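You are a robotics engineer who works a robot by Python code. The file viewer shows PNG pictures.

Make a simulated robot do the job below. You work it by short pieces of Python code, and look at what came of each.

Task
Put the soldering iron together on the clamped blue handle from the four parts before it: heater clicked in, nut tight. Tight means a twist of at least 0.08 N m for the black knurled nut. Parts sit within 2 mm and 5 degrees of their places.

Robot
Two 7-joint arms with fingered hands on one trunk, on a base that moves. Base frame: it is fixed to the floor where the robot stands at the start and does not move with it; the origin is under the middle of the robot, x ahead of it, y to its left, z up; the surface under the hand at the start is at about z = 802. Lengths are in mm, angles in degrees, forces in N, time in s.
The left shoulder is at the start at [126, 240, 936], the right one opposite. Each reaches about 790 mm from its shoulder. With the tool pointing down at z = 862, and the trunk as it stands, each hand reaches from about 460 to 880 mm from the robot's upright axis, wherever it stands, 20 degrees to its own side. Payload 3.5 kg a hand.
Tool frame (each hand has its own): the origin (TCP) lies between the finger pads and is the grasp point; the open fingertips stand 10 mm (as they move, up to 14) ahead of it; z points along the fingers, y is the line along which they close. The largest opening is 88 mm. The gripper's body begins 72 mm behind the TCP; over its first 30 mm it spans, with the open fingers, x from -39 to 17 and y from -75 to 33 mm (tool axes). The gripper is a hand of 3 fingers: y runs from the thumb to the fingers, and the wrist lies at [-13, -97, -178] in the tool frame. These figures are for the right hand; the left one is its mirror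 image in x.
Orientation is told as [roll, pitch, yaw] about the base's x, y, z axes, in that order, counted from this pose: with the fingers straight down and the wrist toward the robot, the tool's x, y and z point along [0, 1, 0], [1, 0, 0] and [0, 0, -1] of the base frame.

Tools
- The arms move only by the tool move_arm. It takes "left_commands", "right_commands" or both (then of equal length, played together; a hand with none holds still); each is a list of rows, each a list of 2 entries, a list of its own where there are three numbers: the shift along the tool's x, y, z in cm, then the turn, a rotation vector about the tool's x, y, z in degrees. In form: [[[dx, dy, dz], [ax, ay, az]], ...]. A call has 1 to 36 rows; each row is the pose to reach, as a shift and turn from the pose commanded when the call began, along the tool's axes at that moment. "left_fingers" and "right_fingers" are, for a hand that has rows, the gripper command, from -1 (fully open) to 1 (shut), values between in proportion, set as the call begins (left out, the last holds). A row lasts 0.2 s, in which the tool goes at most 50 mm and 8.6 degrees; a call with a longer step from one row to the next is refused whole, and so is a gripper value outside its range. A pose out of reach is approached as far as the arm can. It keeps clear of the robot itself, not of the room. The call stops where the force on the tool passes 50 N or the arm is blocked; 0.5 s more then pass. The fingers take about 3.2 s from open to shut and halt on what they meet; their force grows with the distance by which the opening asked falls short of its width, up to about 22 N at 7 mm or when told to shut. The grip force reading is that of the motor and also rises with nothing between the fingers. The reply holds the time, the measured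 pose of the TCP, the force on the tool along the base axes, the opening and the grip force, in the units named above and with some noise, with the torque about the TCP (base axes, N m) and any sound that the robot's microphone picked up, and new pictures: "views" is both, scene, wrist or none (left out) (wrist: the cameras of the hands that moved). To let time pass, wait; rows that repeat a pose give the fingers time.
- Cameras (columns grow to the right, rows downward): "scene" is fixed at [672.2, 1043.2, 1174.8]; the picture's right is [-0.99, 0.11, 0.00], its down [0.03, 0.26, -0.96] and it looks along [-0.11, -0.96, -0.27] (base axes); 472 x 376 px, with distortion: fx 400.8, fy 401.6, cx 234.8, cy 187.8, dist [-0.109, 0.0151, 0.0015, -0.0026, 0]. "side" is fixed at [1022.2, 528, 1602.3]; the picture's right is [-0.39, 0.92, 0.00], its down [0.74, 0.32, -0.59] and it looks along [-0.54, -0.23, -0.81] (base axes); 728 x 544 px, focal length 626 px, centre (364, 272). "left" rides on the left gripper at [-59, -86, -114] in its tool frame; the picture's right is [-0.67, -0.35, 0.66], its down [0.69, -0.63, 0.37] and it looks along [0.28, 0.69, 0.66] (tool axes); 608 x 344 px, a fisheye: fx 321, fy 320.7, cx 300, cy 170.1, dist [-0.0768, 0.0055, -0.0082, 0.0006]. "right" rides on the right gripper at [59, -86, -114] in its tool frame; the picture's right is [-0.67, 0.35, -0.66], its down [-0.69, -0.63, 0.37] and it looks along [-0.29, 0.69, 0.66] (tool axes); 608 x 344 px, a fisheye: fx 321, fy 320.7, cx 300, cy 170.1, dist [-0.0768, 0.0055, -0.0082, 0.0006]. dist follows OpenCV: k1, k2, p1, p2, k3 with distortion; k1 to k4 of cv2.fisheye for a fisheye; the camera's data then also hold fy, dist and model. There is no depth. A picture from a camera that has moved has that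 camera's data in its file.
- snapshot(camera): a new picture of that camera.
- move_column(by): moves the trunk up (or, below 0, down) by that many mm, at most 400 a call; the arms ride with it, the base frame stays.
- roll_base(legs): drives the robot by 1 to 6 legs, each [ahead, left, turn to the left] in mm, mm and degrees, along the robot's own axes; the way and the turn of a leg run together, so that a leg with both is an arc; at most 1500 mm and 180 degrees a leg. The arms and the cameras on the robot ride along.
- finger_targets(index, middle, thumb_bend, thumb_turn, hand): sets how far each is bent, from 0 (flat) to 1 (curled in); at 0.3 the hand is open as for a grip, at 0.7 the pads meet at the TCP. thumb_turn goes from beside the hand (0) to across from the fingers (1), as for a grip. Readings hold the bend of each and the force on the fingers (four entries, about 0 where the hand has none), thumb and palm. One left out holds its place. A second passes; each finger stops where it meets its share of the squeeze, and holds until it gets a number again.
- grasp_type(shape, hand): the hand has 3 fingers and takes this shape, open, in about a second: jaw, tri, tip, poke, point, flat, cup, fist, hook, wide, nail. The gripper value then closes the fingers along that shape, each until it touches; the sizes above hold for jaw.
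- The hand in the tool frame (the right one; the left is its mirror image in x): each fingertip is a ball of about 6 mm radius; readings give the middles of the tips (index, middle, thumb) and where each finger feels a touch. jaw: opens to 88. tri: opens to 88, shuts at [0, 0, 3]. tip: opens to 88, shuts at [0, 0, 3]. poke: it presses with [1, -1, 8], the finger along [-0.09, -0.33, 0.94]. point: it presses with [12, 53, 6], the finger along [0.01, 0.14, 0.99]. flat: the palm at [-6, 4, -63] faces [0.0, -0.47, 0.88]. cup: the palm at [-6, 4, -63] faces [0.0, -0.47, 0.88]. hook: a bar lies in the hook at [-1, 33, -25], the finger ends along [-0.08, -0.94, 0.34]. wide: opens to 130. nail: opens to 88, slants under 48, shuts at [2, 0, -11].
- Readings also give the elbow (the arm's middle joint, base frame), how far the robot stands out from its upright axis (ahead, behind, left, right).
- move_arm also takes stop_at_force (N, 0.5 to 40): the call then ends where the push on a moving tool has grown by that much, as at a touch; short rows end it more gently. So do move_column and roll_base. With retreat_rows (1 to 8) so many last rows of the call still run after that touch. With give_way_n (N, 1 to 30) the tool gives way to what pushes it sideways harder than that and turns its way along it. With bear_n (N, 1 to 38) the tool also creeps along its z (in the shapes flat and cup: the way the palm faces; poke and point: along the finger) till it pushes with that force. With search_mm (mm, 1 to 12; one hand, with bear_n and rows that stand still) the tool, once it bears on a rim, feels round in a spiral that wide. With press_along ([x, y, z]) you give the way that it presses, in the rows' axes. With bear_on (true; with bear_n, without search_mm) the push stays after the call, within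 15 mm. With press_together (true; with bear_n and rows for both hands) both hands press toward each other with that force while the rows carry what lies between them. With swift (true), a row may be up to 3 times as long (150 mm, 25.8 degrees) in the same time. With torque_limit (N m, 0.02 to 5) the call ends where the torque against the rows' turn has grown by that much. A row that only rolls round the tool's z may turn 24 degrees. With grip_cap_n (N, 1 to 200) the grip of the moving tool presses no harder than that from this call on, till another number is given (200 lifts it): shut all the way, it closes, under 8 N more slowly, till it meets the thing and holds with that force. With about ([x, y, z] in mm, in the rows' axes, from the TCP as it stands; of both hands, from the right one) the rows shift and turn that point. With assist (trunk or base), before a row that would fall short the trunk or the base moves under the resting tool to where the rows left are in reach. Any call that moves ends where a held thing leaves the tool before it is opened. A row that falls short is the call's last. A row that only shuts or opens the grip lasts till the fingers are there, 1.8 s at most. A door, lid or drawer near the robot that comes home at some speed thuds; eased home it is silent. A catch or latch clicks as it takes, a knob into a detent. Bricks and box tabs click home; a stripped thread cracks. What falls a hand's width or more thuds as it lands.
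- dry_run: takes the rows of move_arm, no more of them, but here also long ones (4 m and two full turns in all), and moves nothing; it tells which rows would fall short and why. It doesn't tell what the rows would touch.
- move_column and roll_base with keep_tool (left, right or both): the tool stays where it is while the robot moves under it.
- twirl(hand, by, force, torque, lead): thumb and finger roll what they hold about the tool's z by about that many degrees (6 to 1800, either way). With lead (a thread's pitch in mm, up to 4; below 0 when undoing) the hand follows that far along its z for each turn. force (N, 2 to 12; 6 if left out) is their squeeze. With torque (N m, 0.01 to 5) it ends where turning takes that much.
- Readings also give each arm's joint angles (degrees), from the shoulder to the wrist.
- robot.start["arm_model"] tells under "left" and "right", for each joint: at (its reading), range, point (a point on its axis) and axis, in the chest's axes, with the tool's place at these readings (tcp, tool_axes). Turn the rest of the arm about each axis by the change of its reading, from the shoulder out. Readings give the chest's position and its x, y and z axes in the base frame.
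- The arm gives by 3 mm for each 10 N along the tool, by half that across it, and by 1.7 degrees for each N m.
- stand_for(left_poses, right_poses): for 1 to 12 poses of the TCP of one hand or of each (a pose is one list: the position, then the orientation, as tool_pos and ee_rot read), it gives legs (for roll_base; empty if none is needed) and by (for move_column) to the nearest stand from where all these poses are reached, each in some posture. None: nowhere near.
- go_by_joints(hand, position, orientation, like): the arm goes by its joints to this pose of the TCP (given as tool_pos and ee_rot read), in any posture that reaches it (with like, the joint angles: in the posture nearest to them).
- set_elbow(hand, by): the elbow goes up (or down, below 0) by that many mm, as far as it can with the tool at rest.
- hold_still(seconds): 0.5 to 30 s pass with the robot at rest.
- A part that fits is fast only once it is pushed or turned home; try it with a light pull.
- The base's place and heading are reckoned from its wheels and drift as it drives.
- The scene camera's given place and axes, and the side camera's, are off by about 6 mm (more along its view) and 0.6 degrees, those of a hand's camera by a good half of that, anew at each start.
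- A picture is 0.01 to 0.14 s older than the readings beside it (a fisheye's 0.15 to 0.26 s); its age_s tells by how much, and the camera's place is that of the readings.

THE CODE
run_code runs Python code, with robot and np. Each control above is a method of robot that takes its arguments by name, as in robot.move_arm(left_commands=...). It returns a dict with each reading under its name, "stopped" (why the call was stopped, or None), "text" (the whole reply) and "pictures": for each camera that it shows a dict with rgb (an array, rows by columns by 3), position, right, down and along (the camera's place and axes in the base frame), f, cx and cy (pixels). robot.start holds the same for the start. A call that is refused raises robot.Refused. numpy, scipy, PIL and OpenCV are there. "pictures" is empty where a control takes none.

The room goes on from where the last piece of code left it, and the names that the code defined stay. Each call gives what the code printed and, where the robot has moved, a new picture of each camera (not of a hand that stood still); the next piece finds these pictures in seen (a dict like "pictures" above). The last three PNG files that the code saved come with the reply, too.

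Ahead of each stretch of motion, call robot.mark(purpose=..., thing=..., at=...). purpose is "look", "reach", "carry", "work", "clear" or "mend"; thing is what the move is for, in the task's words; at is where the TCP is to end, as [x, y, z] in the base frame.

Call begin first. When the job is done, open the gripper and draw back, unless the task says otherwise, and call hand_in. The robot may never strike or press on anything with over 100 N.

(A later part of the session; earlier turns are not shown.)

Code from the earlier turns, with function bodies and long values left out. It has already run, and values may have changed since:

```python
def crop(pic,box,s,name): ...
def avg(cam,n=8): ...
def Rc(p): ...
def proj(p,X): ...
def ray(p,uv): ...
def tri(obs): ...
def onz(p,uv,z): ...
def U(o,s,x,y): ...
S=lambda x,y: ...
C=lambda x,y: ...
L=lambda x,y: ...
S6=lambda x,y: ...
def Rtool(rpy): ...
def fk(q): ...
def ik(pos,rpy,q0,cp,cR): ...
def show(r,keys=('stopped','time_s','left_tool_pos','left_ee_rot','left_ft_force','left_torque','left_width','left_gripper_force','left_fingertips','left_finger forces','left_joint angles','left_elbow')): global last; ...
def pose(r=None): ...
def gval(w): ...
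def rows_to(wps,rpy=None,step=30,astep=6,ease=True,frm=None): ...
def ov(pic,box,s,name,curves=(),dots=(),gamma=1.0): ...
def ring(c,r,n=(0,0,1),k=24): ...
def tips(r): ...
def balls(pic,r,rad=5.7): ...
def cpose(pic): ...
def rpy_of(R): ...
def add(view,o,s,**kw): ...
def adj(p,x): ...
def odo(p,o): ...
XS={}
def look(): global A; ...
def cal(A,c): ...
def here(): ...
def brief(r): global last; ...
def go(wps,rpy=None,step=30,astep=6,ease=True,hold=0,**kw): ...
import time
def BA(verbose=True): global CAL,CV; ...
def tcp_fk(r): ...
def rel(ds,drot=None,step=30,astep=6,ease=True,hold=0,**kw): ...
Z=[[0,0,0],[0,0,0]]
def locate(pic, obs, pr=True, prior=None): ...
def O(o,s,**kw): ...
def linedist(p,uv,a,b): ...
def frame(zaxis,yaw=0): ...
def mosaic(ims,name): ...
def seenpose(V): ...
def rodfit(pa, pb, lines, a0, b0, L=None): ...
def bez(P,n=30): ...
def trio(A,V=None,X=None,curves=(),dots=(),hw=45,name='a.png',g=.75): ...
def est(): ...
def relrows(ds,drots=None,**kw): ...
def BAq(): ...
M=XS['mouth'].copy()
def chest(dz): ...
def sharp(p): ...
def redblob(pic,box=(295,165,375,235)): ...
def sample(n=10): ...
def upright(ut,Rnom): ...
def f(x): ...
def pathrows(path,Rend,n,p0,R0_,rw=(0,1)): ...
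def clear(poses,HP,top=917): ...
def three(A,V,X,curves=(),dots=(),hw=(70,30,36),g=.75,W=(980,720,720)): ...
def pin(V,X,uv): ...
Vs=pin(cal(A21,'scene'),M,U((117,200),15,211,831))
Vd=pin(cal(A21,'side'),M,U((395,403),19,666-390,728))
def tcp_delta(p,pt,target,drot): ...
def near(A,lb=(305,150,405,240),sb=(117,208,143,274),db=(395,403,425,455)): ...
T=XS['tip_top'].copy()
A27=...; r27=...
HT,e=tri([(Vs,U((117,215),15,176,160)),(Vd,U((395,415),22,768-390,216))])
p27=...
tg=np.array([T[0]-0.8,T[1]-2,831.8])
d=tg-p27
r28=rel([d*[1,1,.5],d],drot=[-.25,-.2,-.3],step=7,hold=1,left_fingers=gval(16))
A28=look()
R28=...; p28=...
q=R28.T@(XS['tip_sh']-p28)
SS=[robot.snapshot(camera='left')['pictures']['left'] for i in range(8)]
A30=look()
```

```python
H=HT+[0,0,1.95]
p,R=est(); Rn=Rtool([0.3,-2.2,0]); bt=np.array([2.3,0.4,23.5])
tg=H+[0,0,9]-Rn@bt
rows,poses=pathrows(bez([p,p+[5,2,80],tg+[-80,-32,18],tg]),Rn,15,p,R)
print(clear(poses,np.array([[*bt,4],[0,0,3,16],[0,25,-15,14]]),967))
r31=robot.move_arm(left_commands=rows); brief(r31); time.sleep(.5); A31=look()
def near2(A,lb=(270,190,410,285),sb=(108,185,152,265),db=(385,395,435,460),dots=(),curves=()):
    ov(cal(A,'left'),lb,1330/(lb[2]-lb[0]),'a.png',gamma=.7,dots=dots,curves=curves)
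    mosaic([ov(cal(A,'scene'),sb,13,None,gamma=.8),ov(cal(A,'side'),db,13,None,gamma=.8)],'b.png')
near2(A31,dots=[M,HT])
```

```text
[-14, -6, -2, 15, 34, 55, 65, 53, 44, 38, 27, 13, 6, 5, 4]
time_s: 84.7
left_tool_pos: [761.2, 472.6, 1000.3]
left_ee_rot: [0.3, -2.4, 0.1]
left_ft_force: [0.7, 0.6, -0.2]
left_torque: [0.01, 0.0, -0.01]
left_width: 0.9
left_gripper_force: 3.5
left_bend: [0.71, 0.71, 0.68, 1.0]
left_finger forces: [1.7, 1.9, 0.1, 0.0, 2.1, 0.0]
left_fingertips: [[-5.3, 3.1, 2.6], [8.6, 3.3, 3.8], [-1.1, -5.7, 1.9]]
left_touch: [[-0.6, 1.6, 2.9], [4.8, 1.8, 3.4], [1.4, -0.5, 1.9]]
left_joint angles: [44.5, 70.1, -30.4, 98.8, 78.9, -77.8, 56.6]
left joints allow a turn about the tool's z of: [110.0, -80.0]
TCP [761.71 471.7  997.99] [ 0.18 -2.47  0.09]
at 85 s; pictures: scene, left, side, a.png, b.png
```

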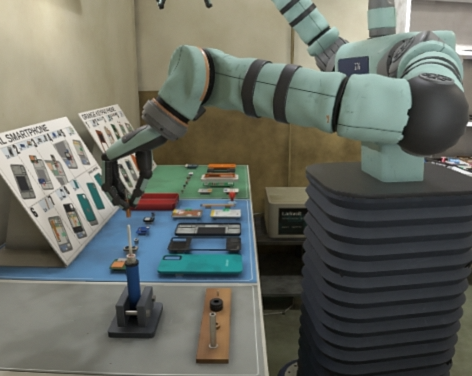

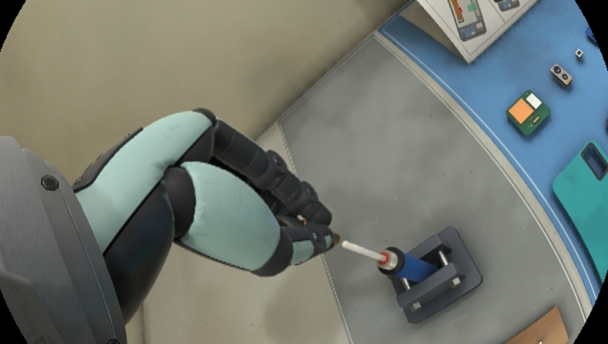

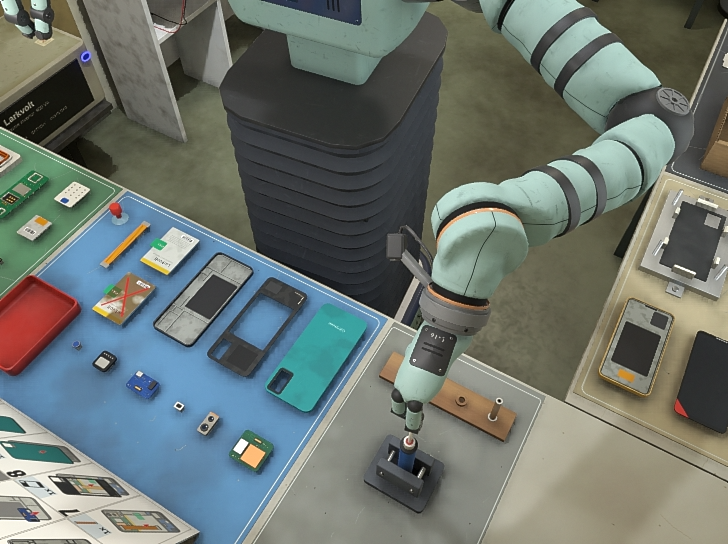

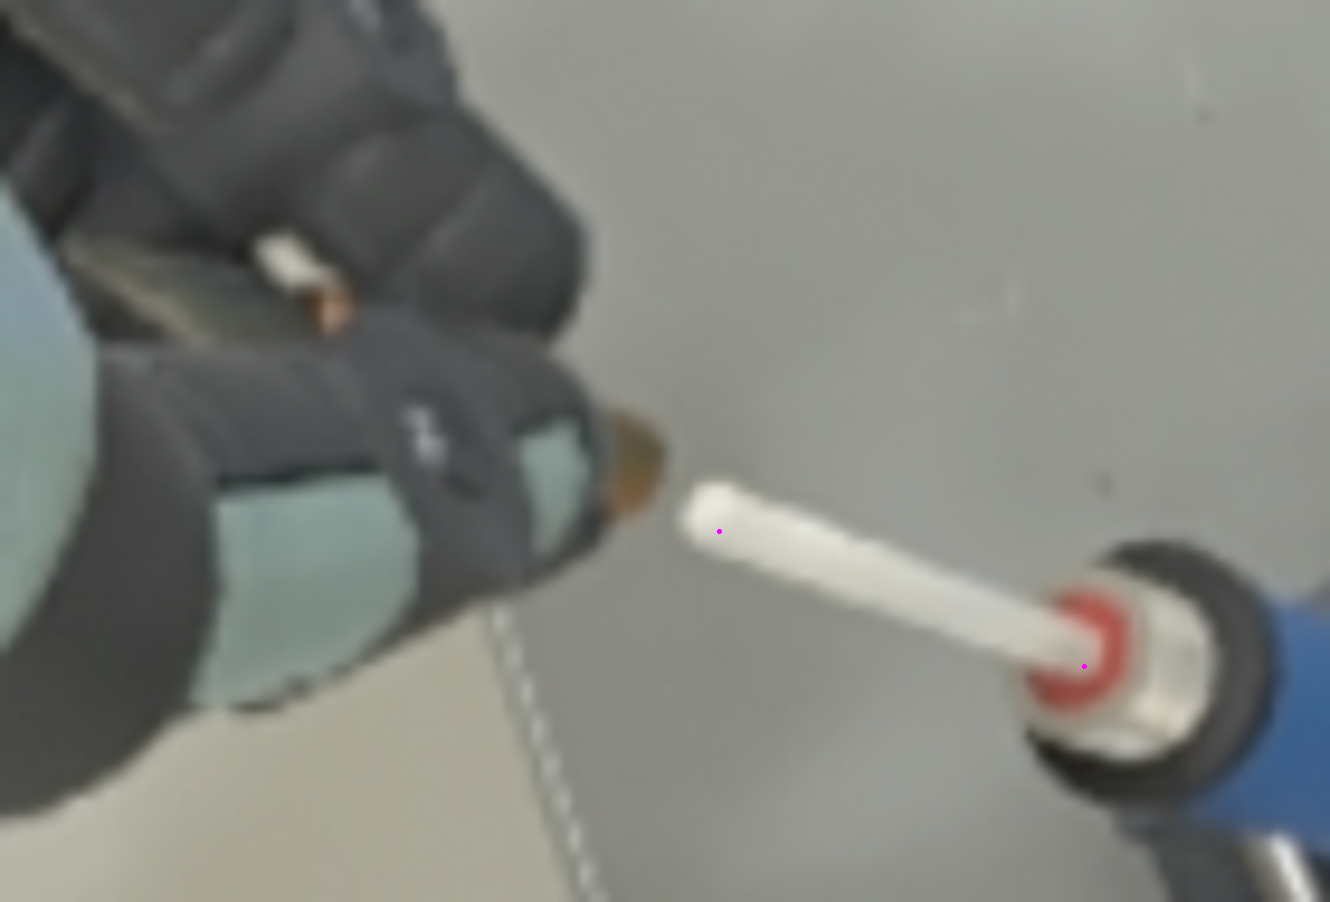

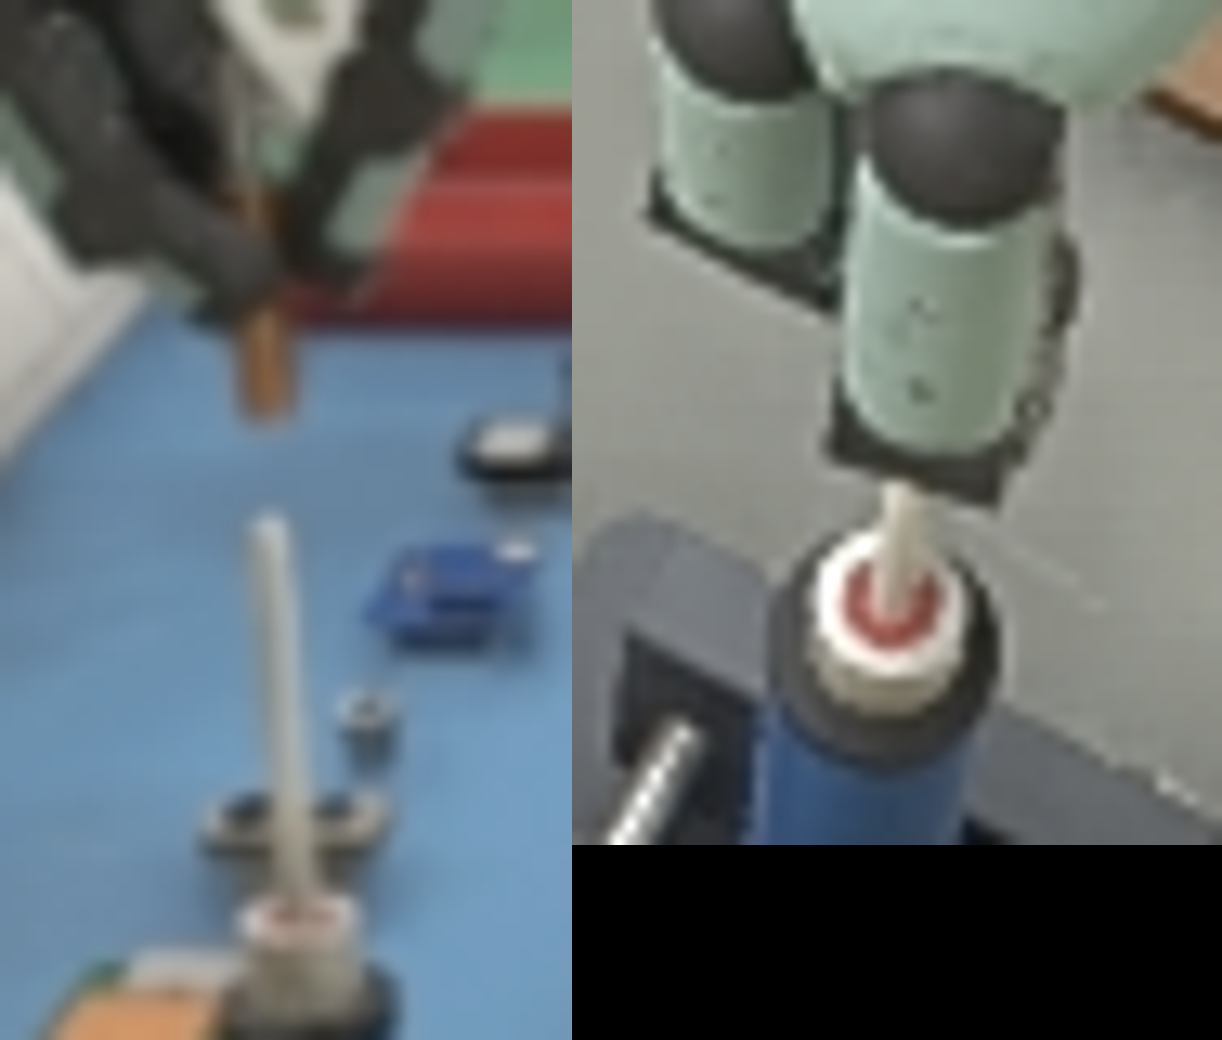

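```python
o=(270,190); so=(108,185)
V31,p31,R31=locate(A31['left'],[(HT,U(o,9.5,717,519)),(M,U(o,9.5,1079,651))],prior=(np.array(r31['left_tool_pos']),.9))
V31=pin(V31,HT,U(o,9.5,717,519)); Vs2=pin(Vs,HT,U(so,13,269.5,529))
e,t=rodfit([(V31,U(o,9.5,626,464),.3),(Vs2,U(so,13,269,413),.3)],[(V31,U(o,9.5,78,250),.5)],[(Vs2,U(so,13,252,195),.4),(Vs2,U(so,13,265,350),.3),(Vs2,U(so,13,240,80),.7)],H+[0,0,9],H+[0,0,51],42.6)
print(e-H,t-H,np.degrees((t-e)[:2]/42.6)); p31,R31=seenpose(V31); et=R31.T@(e-p31); tt=R31.T@(t-p31); print(et,tt)
ov(V31,(315,220,365,260),22,'a.png',curves=[ring(e,3.25,t-e),ring(HT,1.95,HT-V31['position'])],gamma=.7)
```

```text
seen TCP [760.51 471.73 998.57] [ 0.19 -2.41  0.1 ] res [ 0.  -0.2  0.2  0.3 -0.3 -0.3 -0.7]
res [-0.3 -0.5  0.7  1.8 -0.5 -0.4  0.5  0.4  0.8 -0.1 -0.1  0.1 -0.1 -0.1  0.1 -0.5] sd [0.19 0.19 0.25 0.31 0.29 0.28]
[-0.89 -1.95 10.26] [-0.94 -1.4  52.76] [-0.07  0.74]
[ 1.33 -0.05 21.92] [  2.02   1.68 -20.54]
at 85 s; pictures: a.png
```

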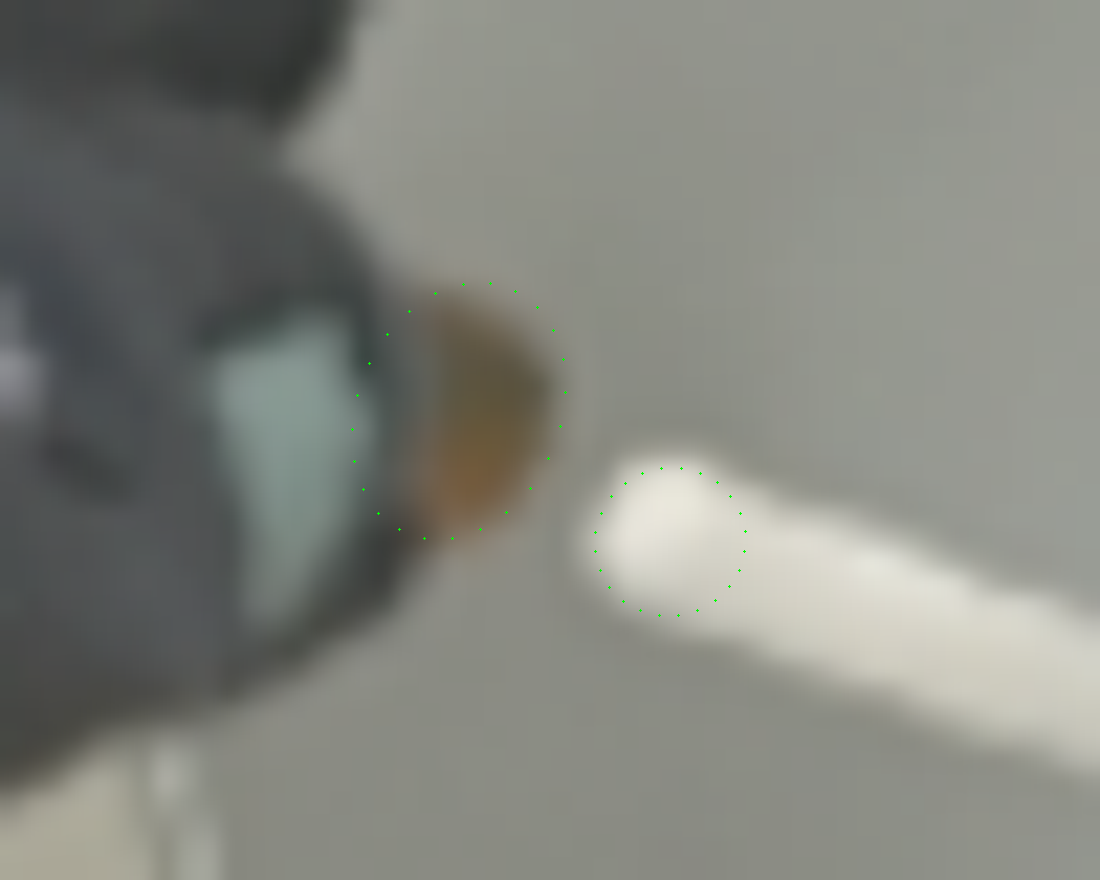

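```python
d=H+[0,0,1.5]-e; d[1]-=0.1
r32=rel([d*[1,1,.6],d],drot=[0.4,0,0],step=5); time.sleep(.4); A32=look(); near2(A32,dots=[M,HT]); print(d,tcp_fk(r32)-tcp_fk(r31))
```

```text
time_s: 85.8
left_tool_pos: [761.7, 473.8, 989.6]
left_ee_rot: [0.7, -2.5, 0.2]
left_ft_force: [-1.2, -0.7, -0.4]
left_torque: [0.0, 0.02, -0.02]
left_width: 0.9
left_gripper_force: 3.6
left_bend: [0.71, 0.71, 0.68, 1.0]
left_finger forces: [1.7, 1.9, 0.0, 0.1, 2.3, 0.0]
left_fingertips: [[-5.3, 3.1, 2.6], [8.6, 3.3, 3.8], [-1.1, -5.7, 1.9]]
left_touch: [[-1.7, 1.5, 3.2], [5.5, 1.9, 2.4], [1.2, -0.9, 2.6]]
left_joint angles: [43.7, 69.6, -30.6, 98.4, 77.4, -76.7, 56.0]
left joints allow a turn about the tool's z of: [110.0, -80.0]
TCP [761.43 473.52 989.72] [ 0.68 -2.35  0.11]
[ 0.89  1.85 -8.76] [ 0.86  2.04 -8.37]
at 86 s; pictures: scene, left, side, a.png, b.png
```

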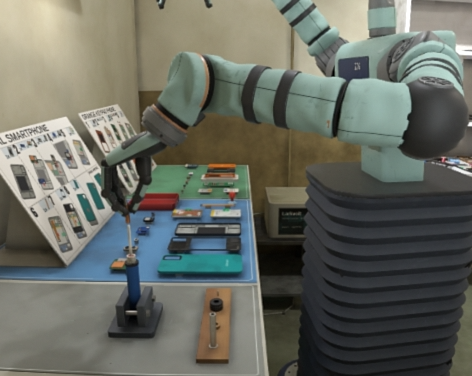

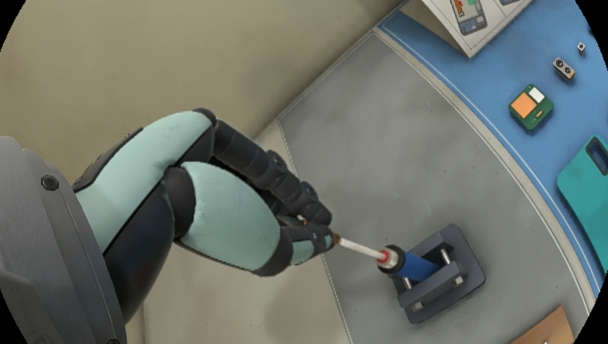

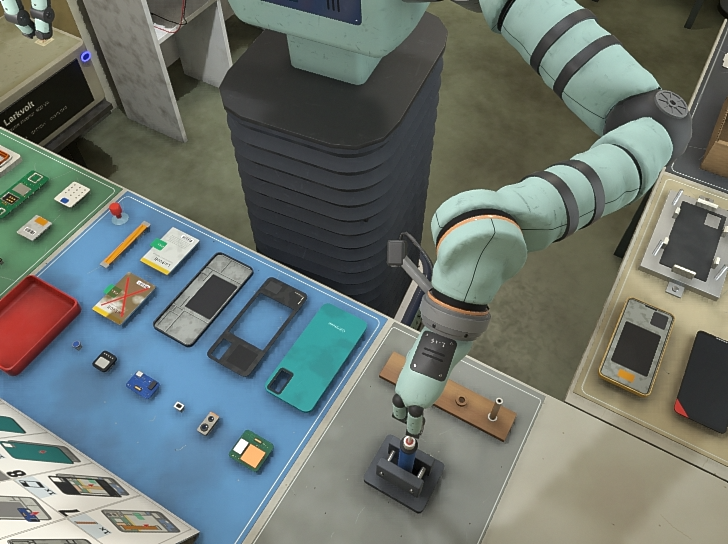

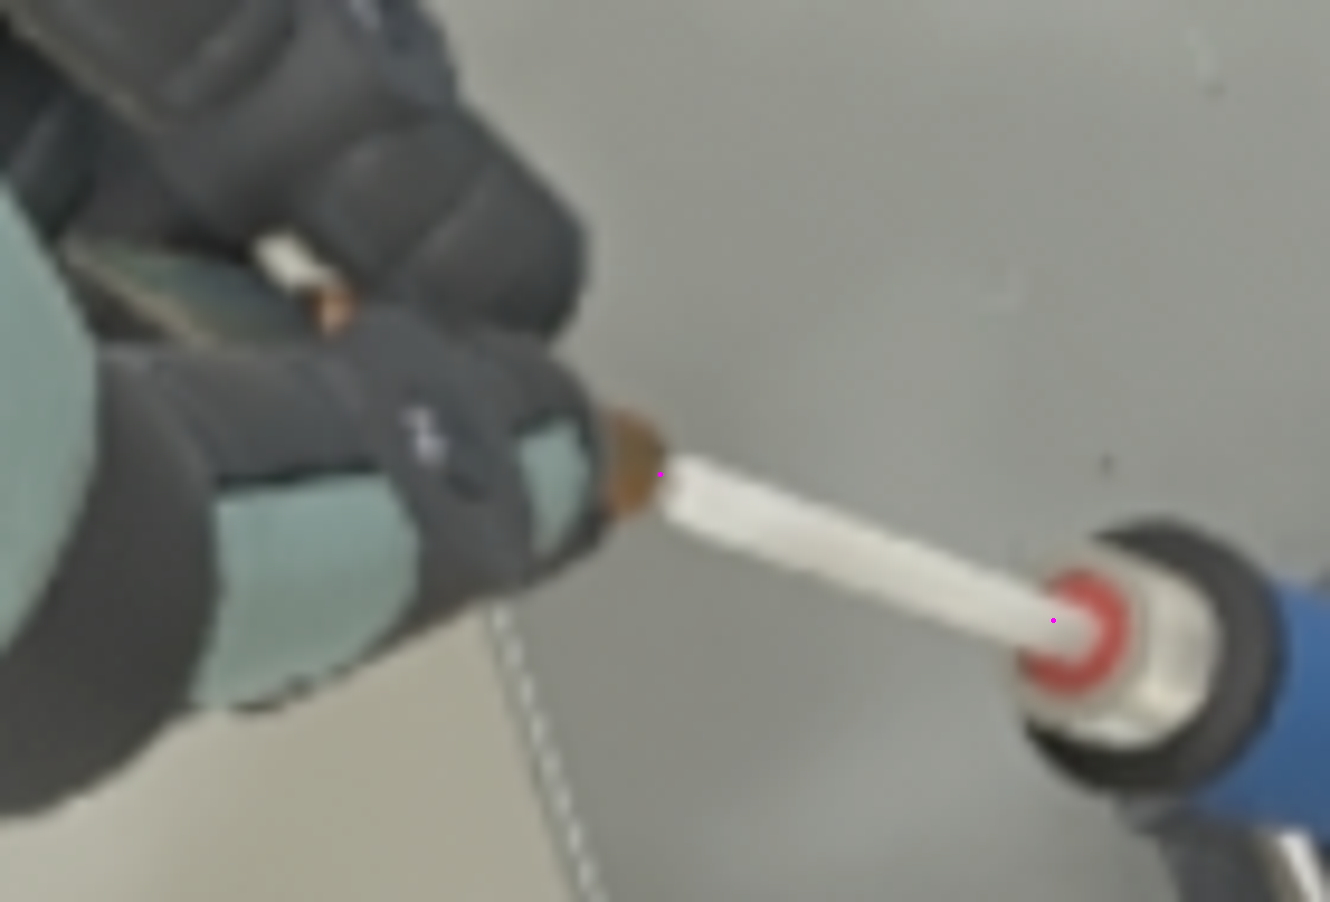

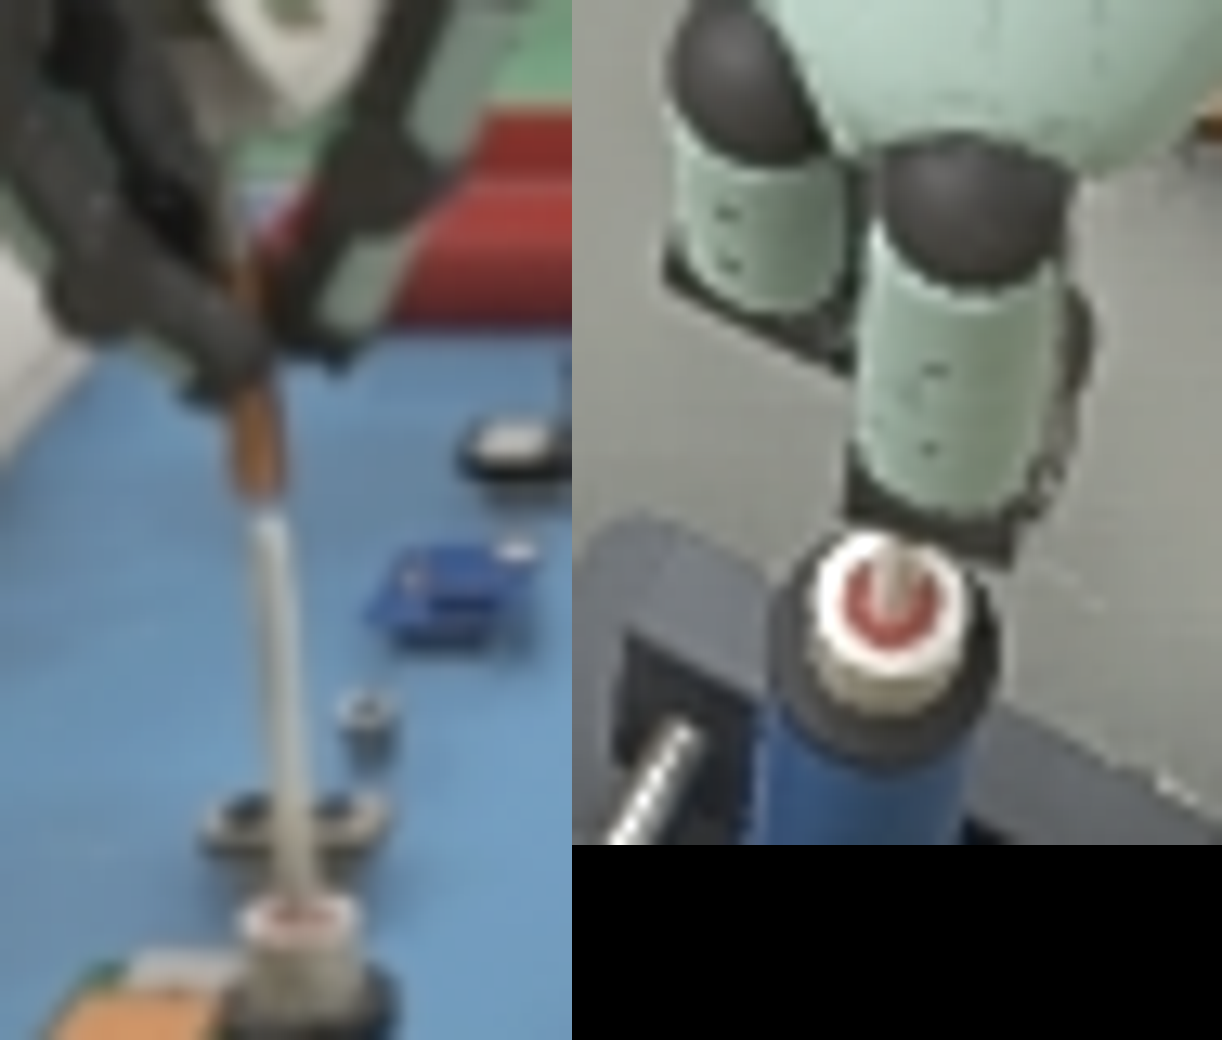

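```python
c=np.array([-0.55,-0.3,0])
r33=relrows([c]+[c+[0,0,-1.0*i] for i in range(1,7)],stop_at_force=2.5); time.sleep(.4); A33=look(); near2(A33); print(tcp_fk(r33)-tcp_fk(r32))
```

```text
time_s: 87.4
left_tool_pos: [760.8, 473.7, 986.5]
left_ee_rot: [0.7, -2.5, 0.2]
left_ft_force: [-0.2, -0.2, 2.6]
left_torque: [-0.01, -0.04, -0.02]
left_width: 1.0
left_gripper_force: 3.1
left_bend: [0.71, 0.71, 0.68, 1.0]
left_finger forces: [1.7, 2.2, 0.0, 0.1, 2.4, 0.1]
left_fingertips: [[-4.8, 2.8, 1.3], [8.6, 3.3, 3.8], [-1.1, -5.7, 1.9]]
left_touch: [[-1.1, 1.6, 2.4], [4.6, 1.5, 2.7], [0.8, -1.2, 2.7]]
left_joint angles: [43.2, 69.3, -30.8, 98.5, 76.6, -76.2, 56.1]
left joints allow a turn about the tool's z of: [110.0, -80.0]
TCP [760.49 473.75 985.01] [ 0.71 -2.58  0.1 ]
[-0.96 -1.2  -5.06]
at 87 s; pictures: scene, left, side, a.png, b.png
```

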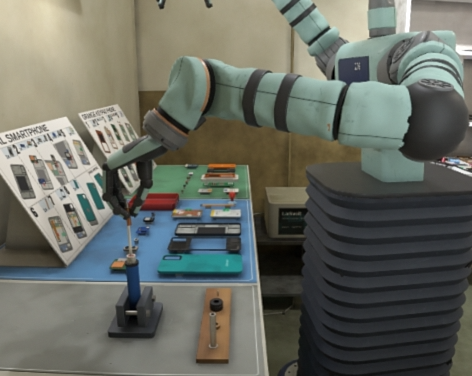

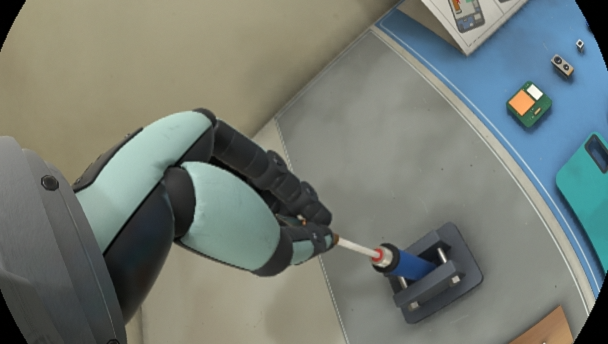

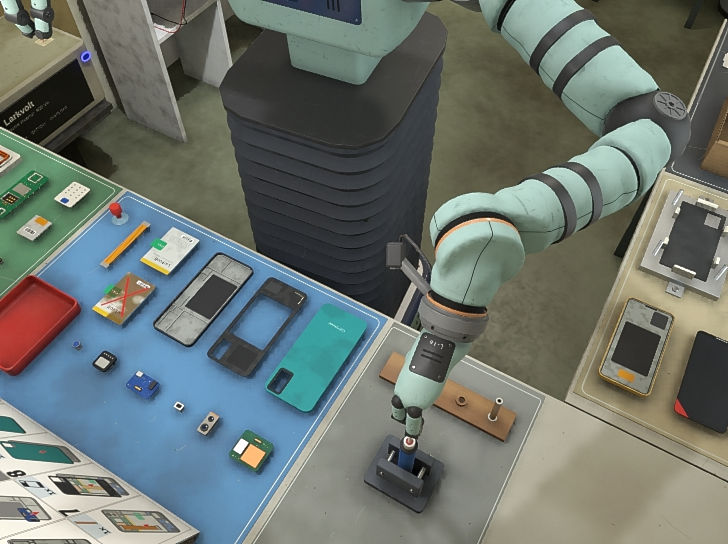

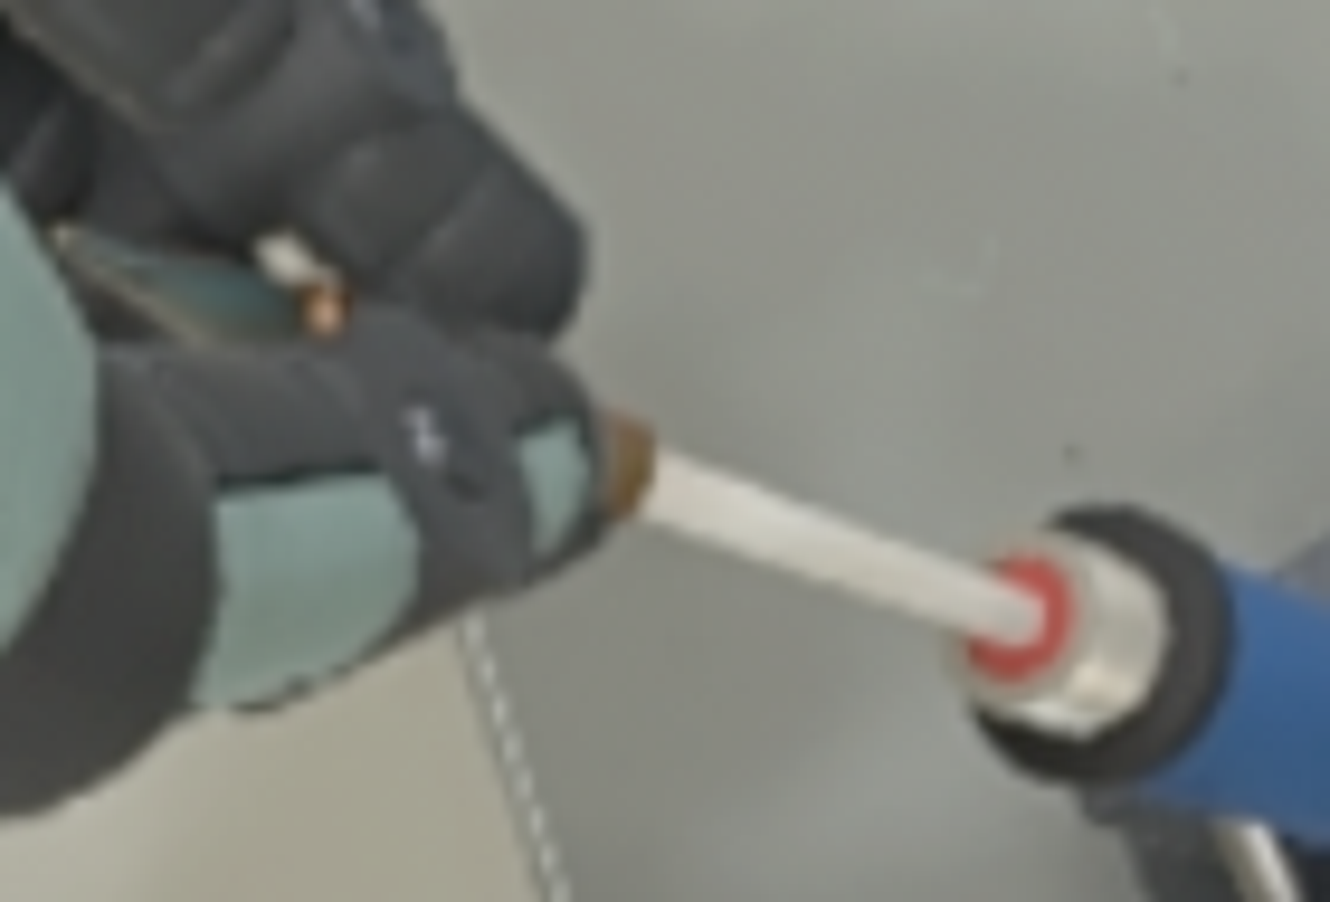

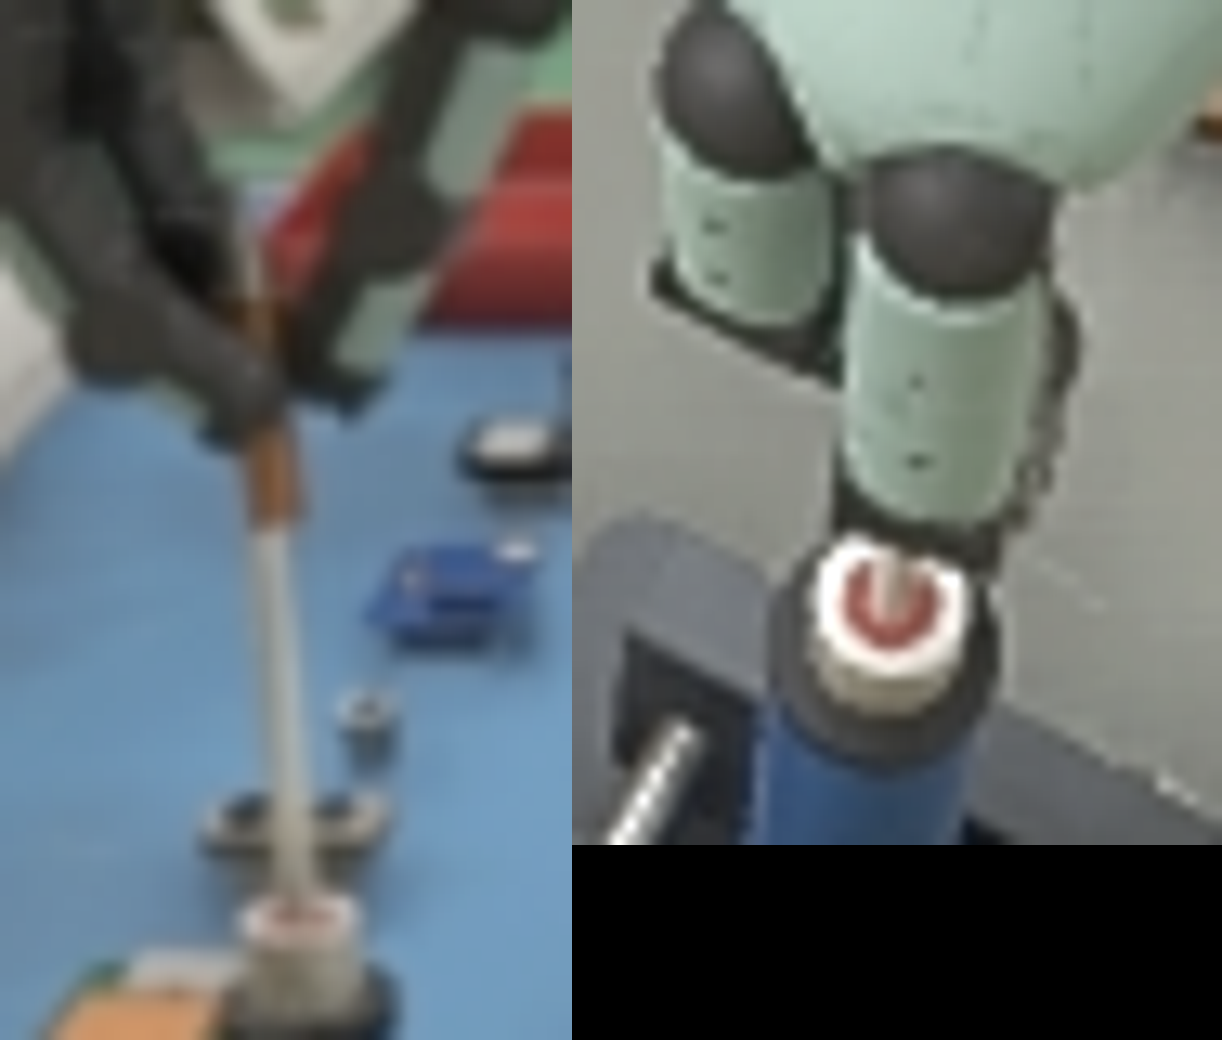

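```python
c=np.array([0.55,0.8,1.0])
r34=relrows([[0,0,1.0],c,c]+[c+[0,0,-0.7*i] for i in range(1,4)]); time.sleep(.4); A34=look(); near2(A34); print(tcp_fk(r34)-tcp_fk(r33))
```

```text
time_s: 88.9
left_tool_pos: [762.2, 475.5, 982.9]
left_ee_rot: [0.7, -2.5, 0.2]
left_ft_force: [0.7, -0.2, -0.3]
left_torque: [0.01, -0.01, -0.03]
left_width: 1.0
left_gripper_force: 3.1
left_bend: [0.71, 0.71, 0.68, 1.0]
left_finger forces: [1.9, 2.3, 0.0, 0.0, 2.2, 0.0]
left_fingertips: [[-4.8, 2.8, 1.3], [8.6, 3.3, 3.8], [-1.1, -5.7, 1.9]]
left_touch: [[-0.6, 2.1, 3.8], [4.4, 1.8, 3.5], [1.3, -0.8, 1.5]]
left_joint angles: [43.0, 69.3, -30.8, 98.2, 76.5, -75.9, 55.8]
left joints allow a turn about the tool's z of: [110.0, -80.0]
TCP [762.43 474.93 983.21] [ 0.75 -2.42  0.16]
[ 0.52  2.25 -2.34]
at 89 s; pictures: scene, side, a.png, b.png
```

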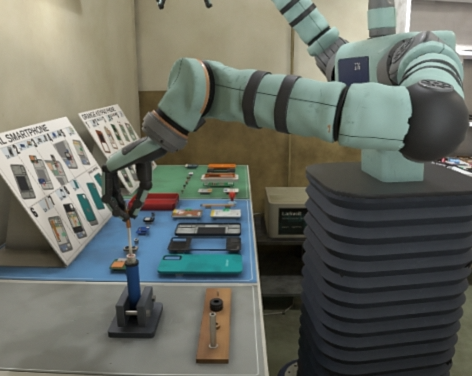

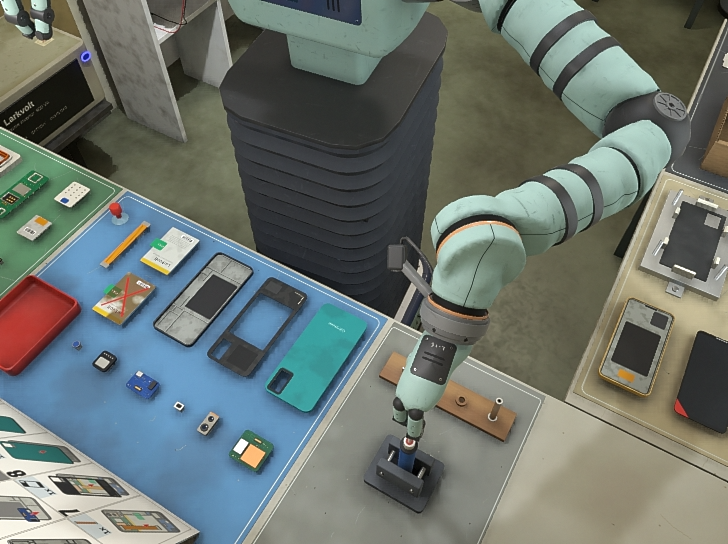

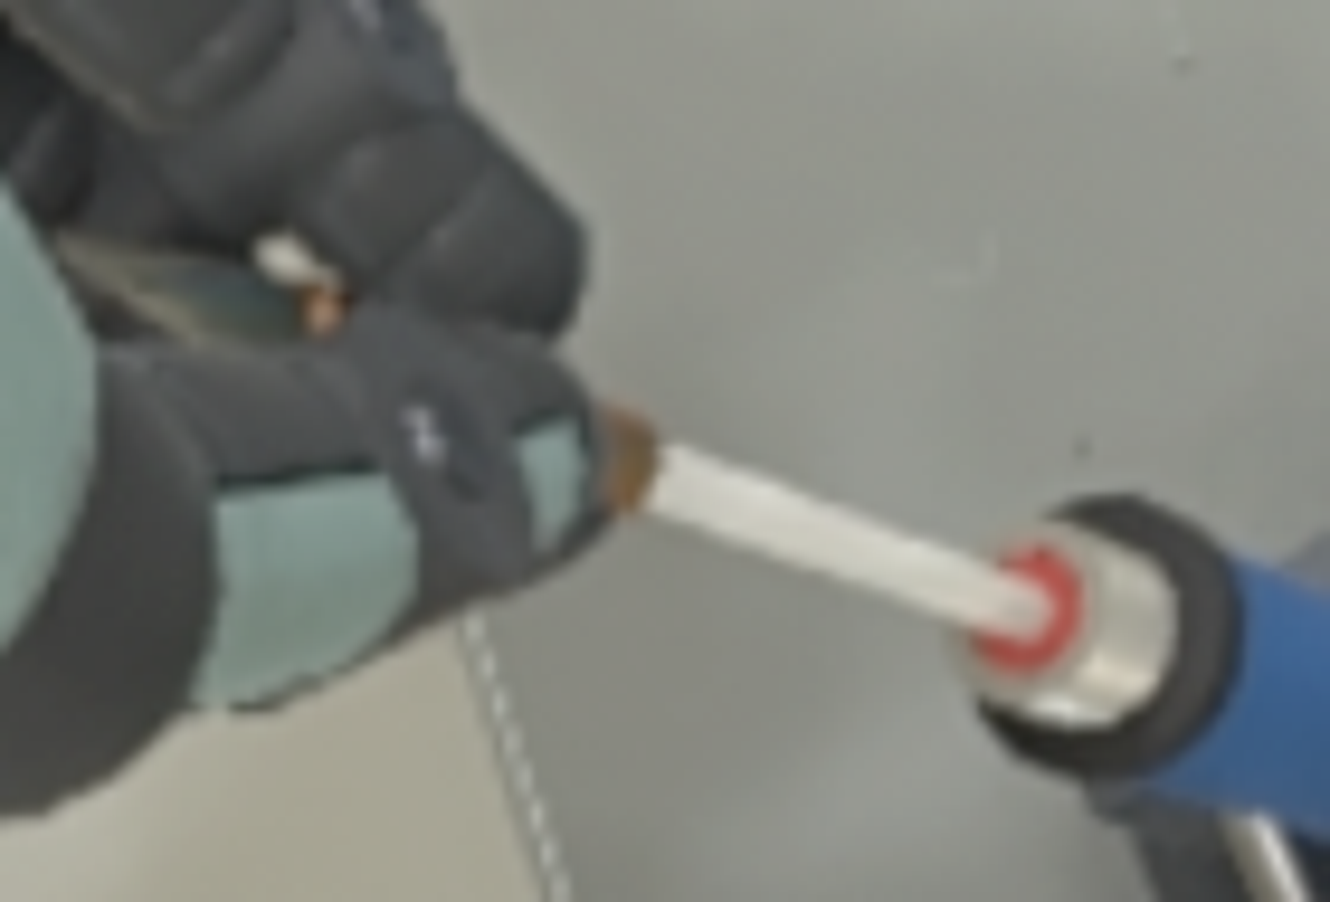

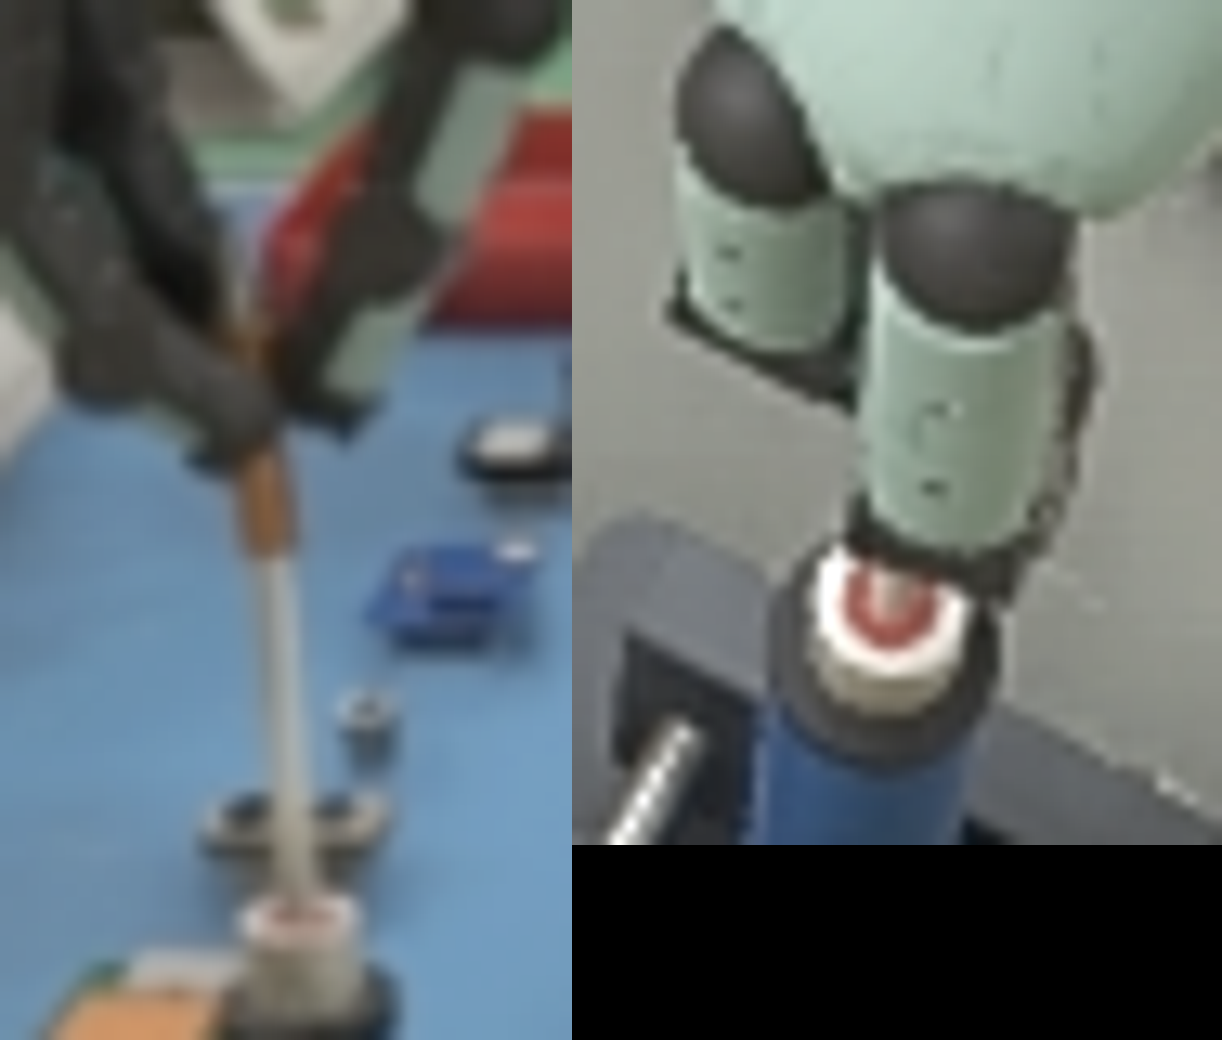

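```python
c=np.array([-0.2,-0.3,0])
zs=[1.5,3.5,6,8.5,11,13,15,16.5,18,19,20,21]
r35=relrows([c+[0,0,-z] for z in zs],stop_at_force=2.2); time.sleep(.4); A35=look(); near2(A35); print(tcp_fk(r35)-tcp_fk(r34))
```

```text
time_s: 91.6
left_tool_pos: [762.1, 474.2, 962.7]
left_ee_rot: [0.7, -2.5, 0.2]
left_ft_force: [0.6, 0.1, 0.0]
left_torque: [0.02, 0.03, 0.06]
left_width: 1.0
left_gripper_force: 3.7
left_bend: [0.71, 0.71, 0.68, 1.0]
left_finger forces: [1.8, 2.2, 0.0, 0.1, 2.0, 0.0]
left_fingertips: [[-4.8, 2.8, 1.3], [8.6, 3.3, 3.8], [-1.1, -5.7, 1.9]]
left_touch: [[-0.9, 1.6, 1.7], [3.8, 2.0, 2.7], [0.8, -0.5, 2.0]]
left_joint angles: [41.3, 67.9, -31.3, 97.6, 73.6, -73.6, 55.3]
left joints allow a turn about the tool's z of: [110.0, -80.0]
TCP [761.59 473.1  963.98] [ 0.74 -2.54  0.02]
[  0.18  -1.22 -19.4 ]
at 92 s; pictures: scene, left, side, a.png, b.png
```

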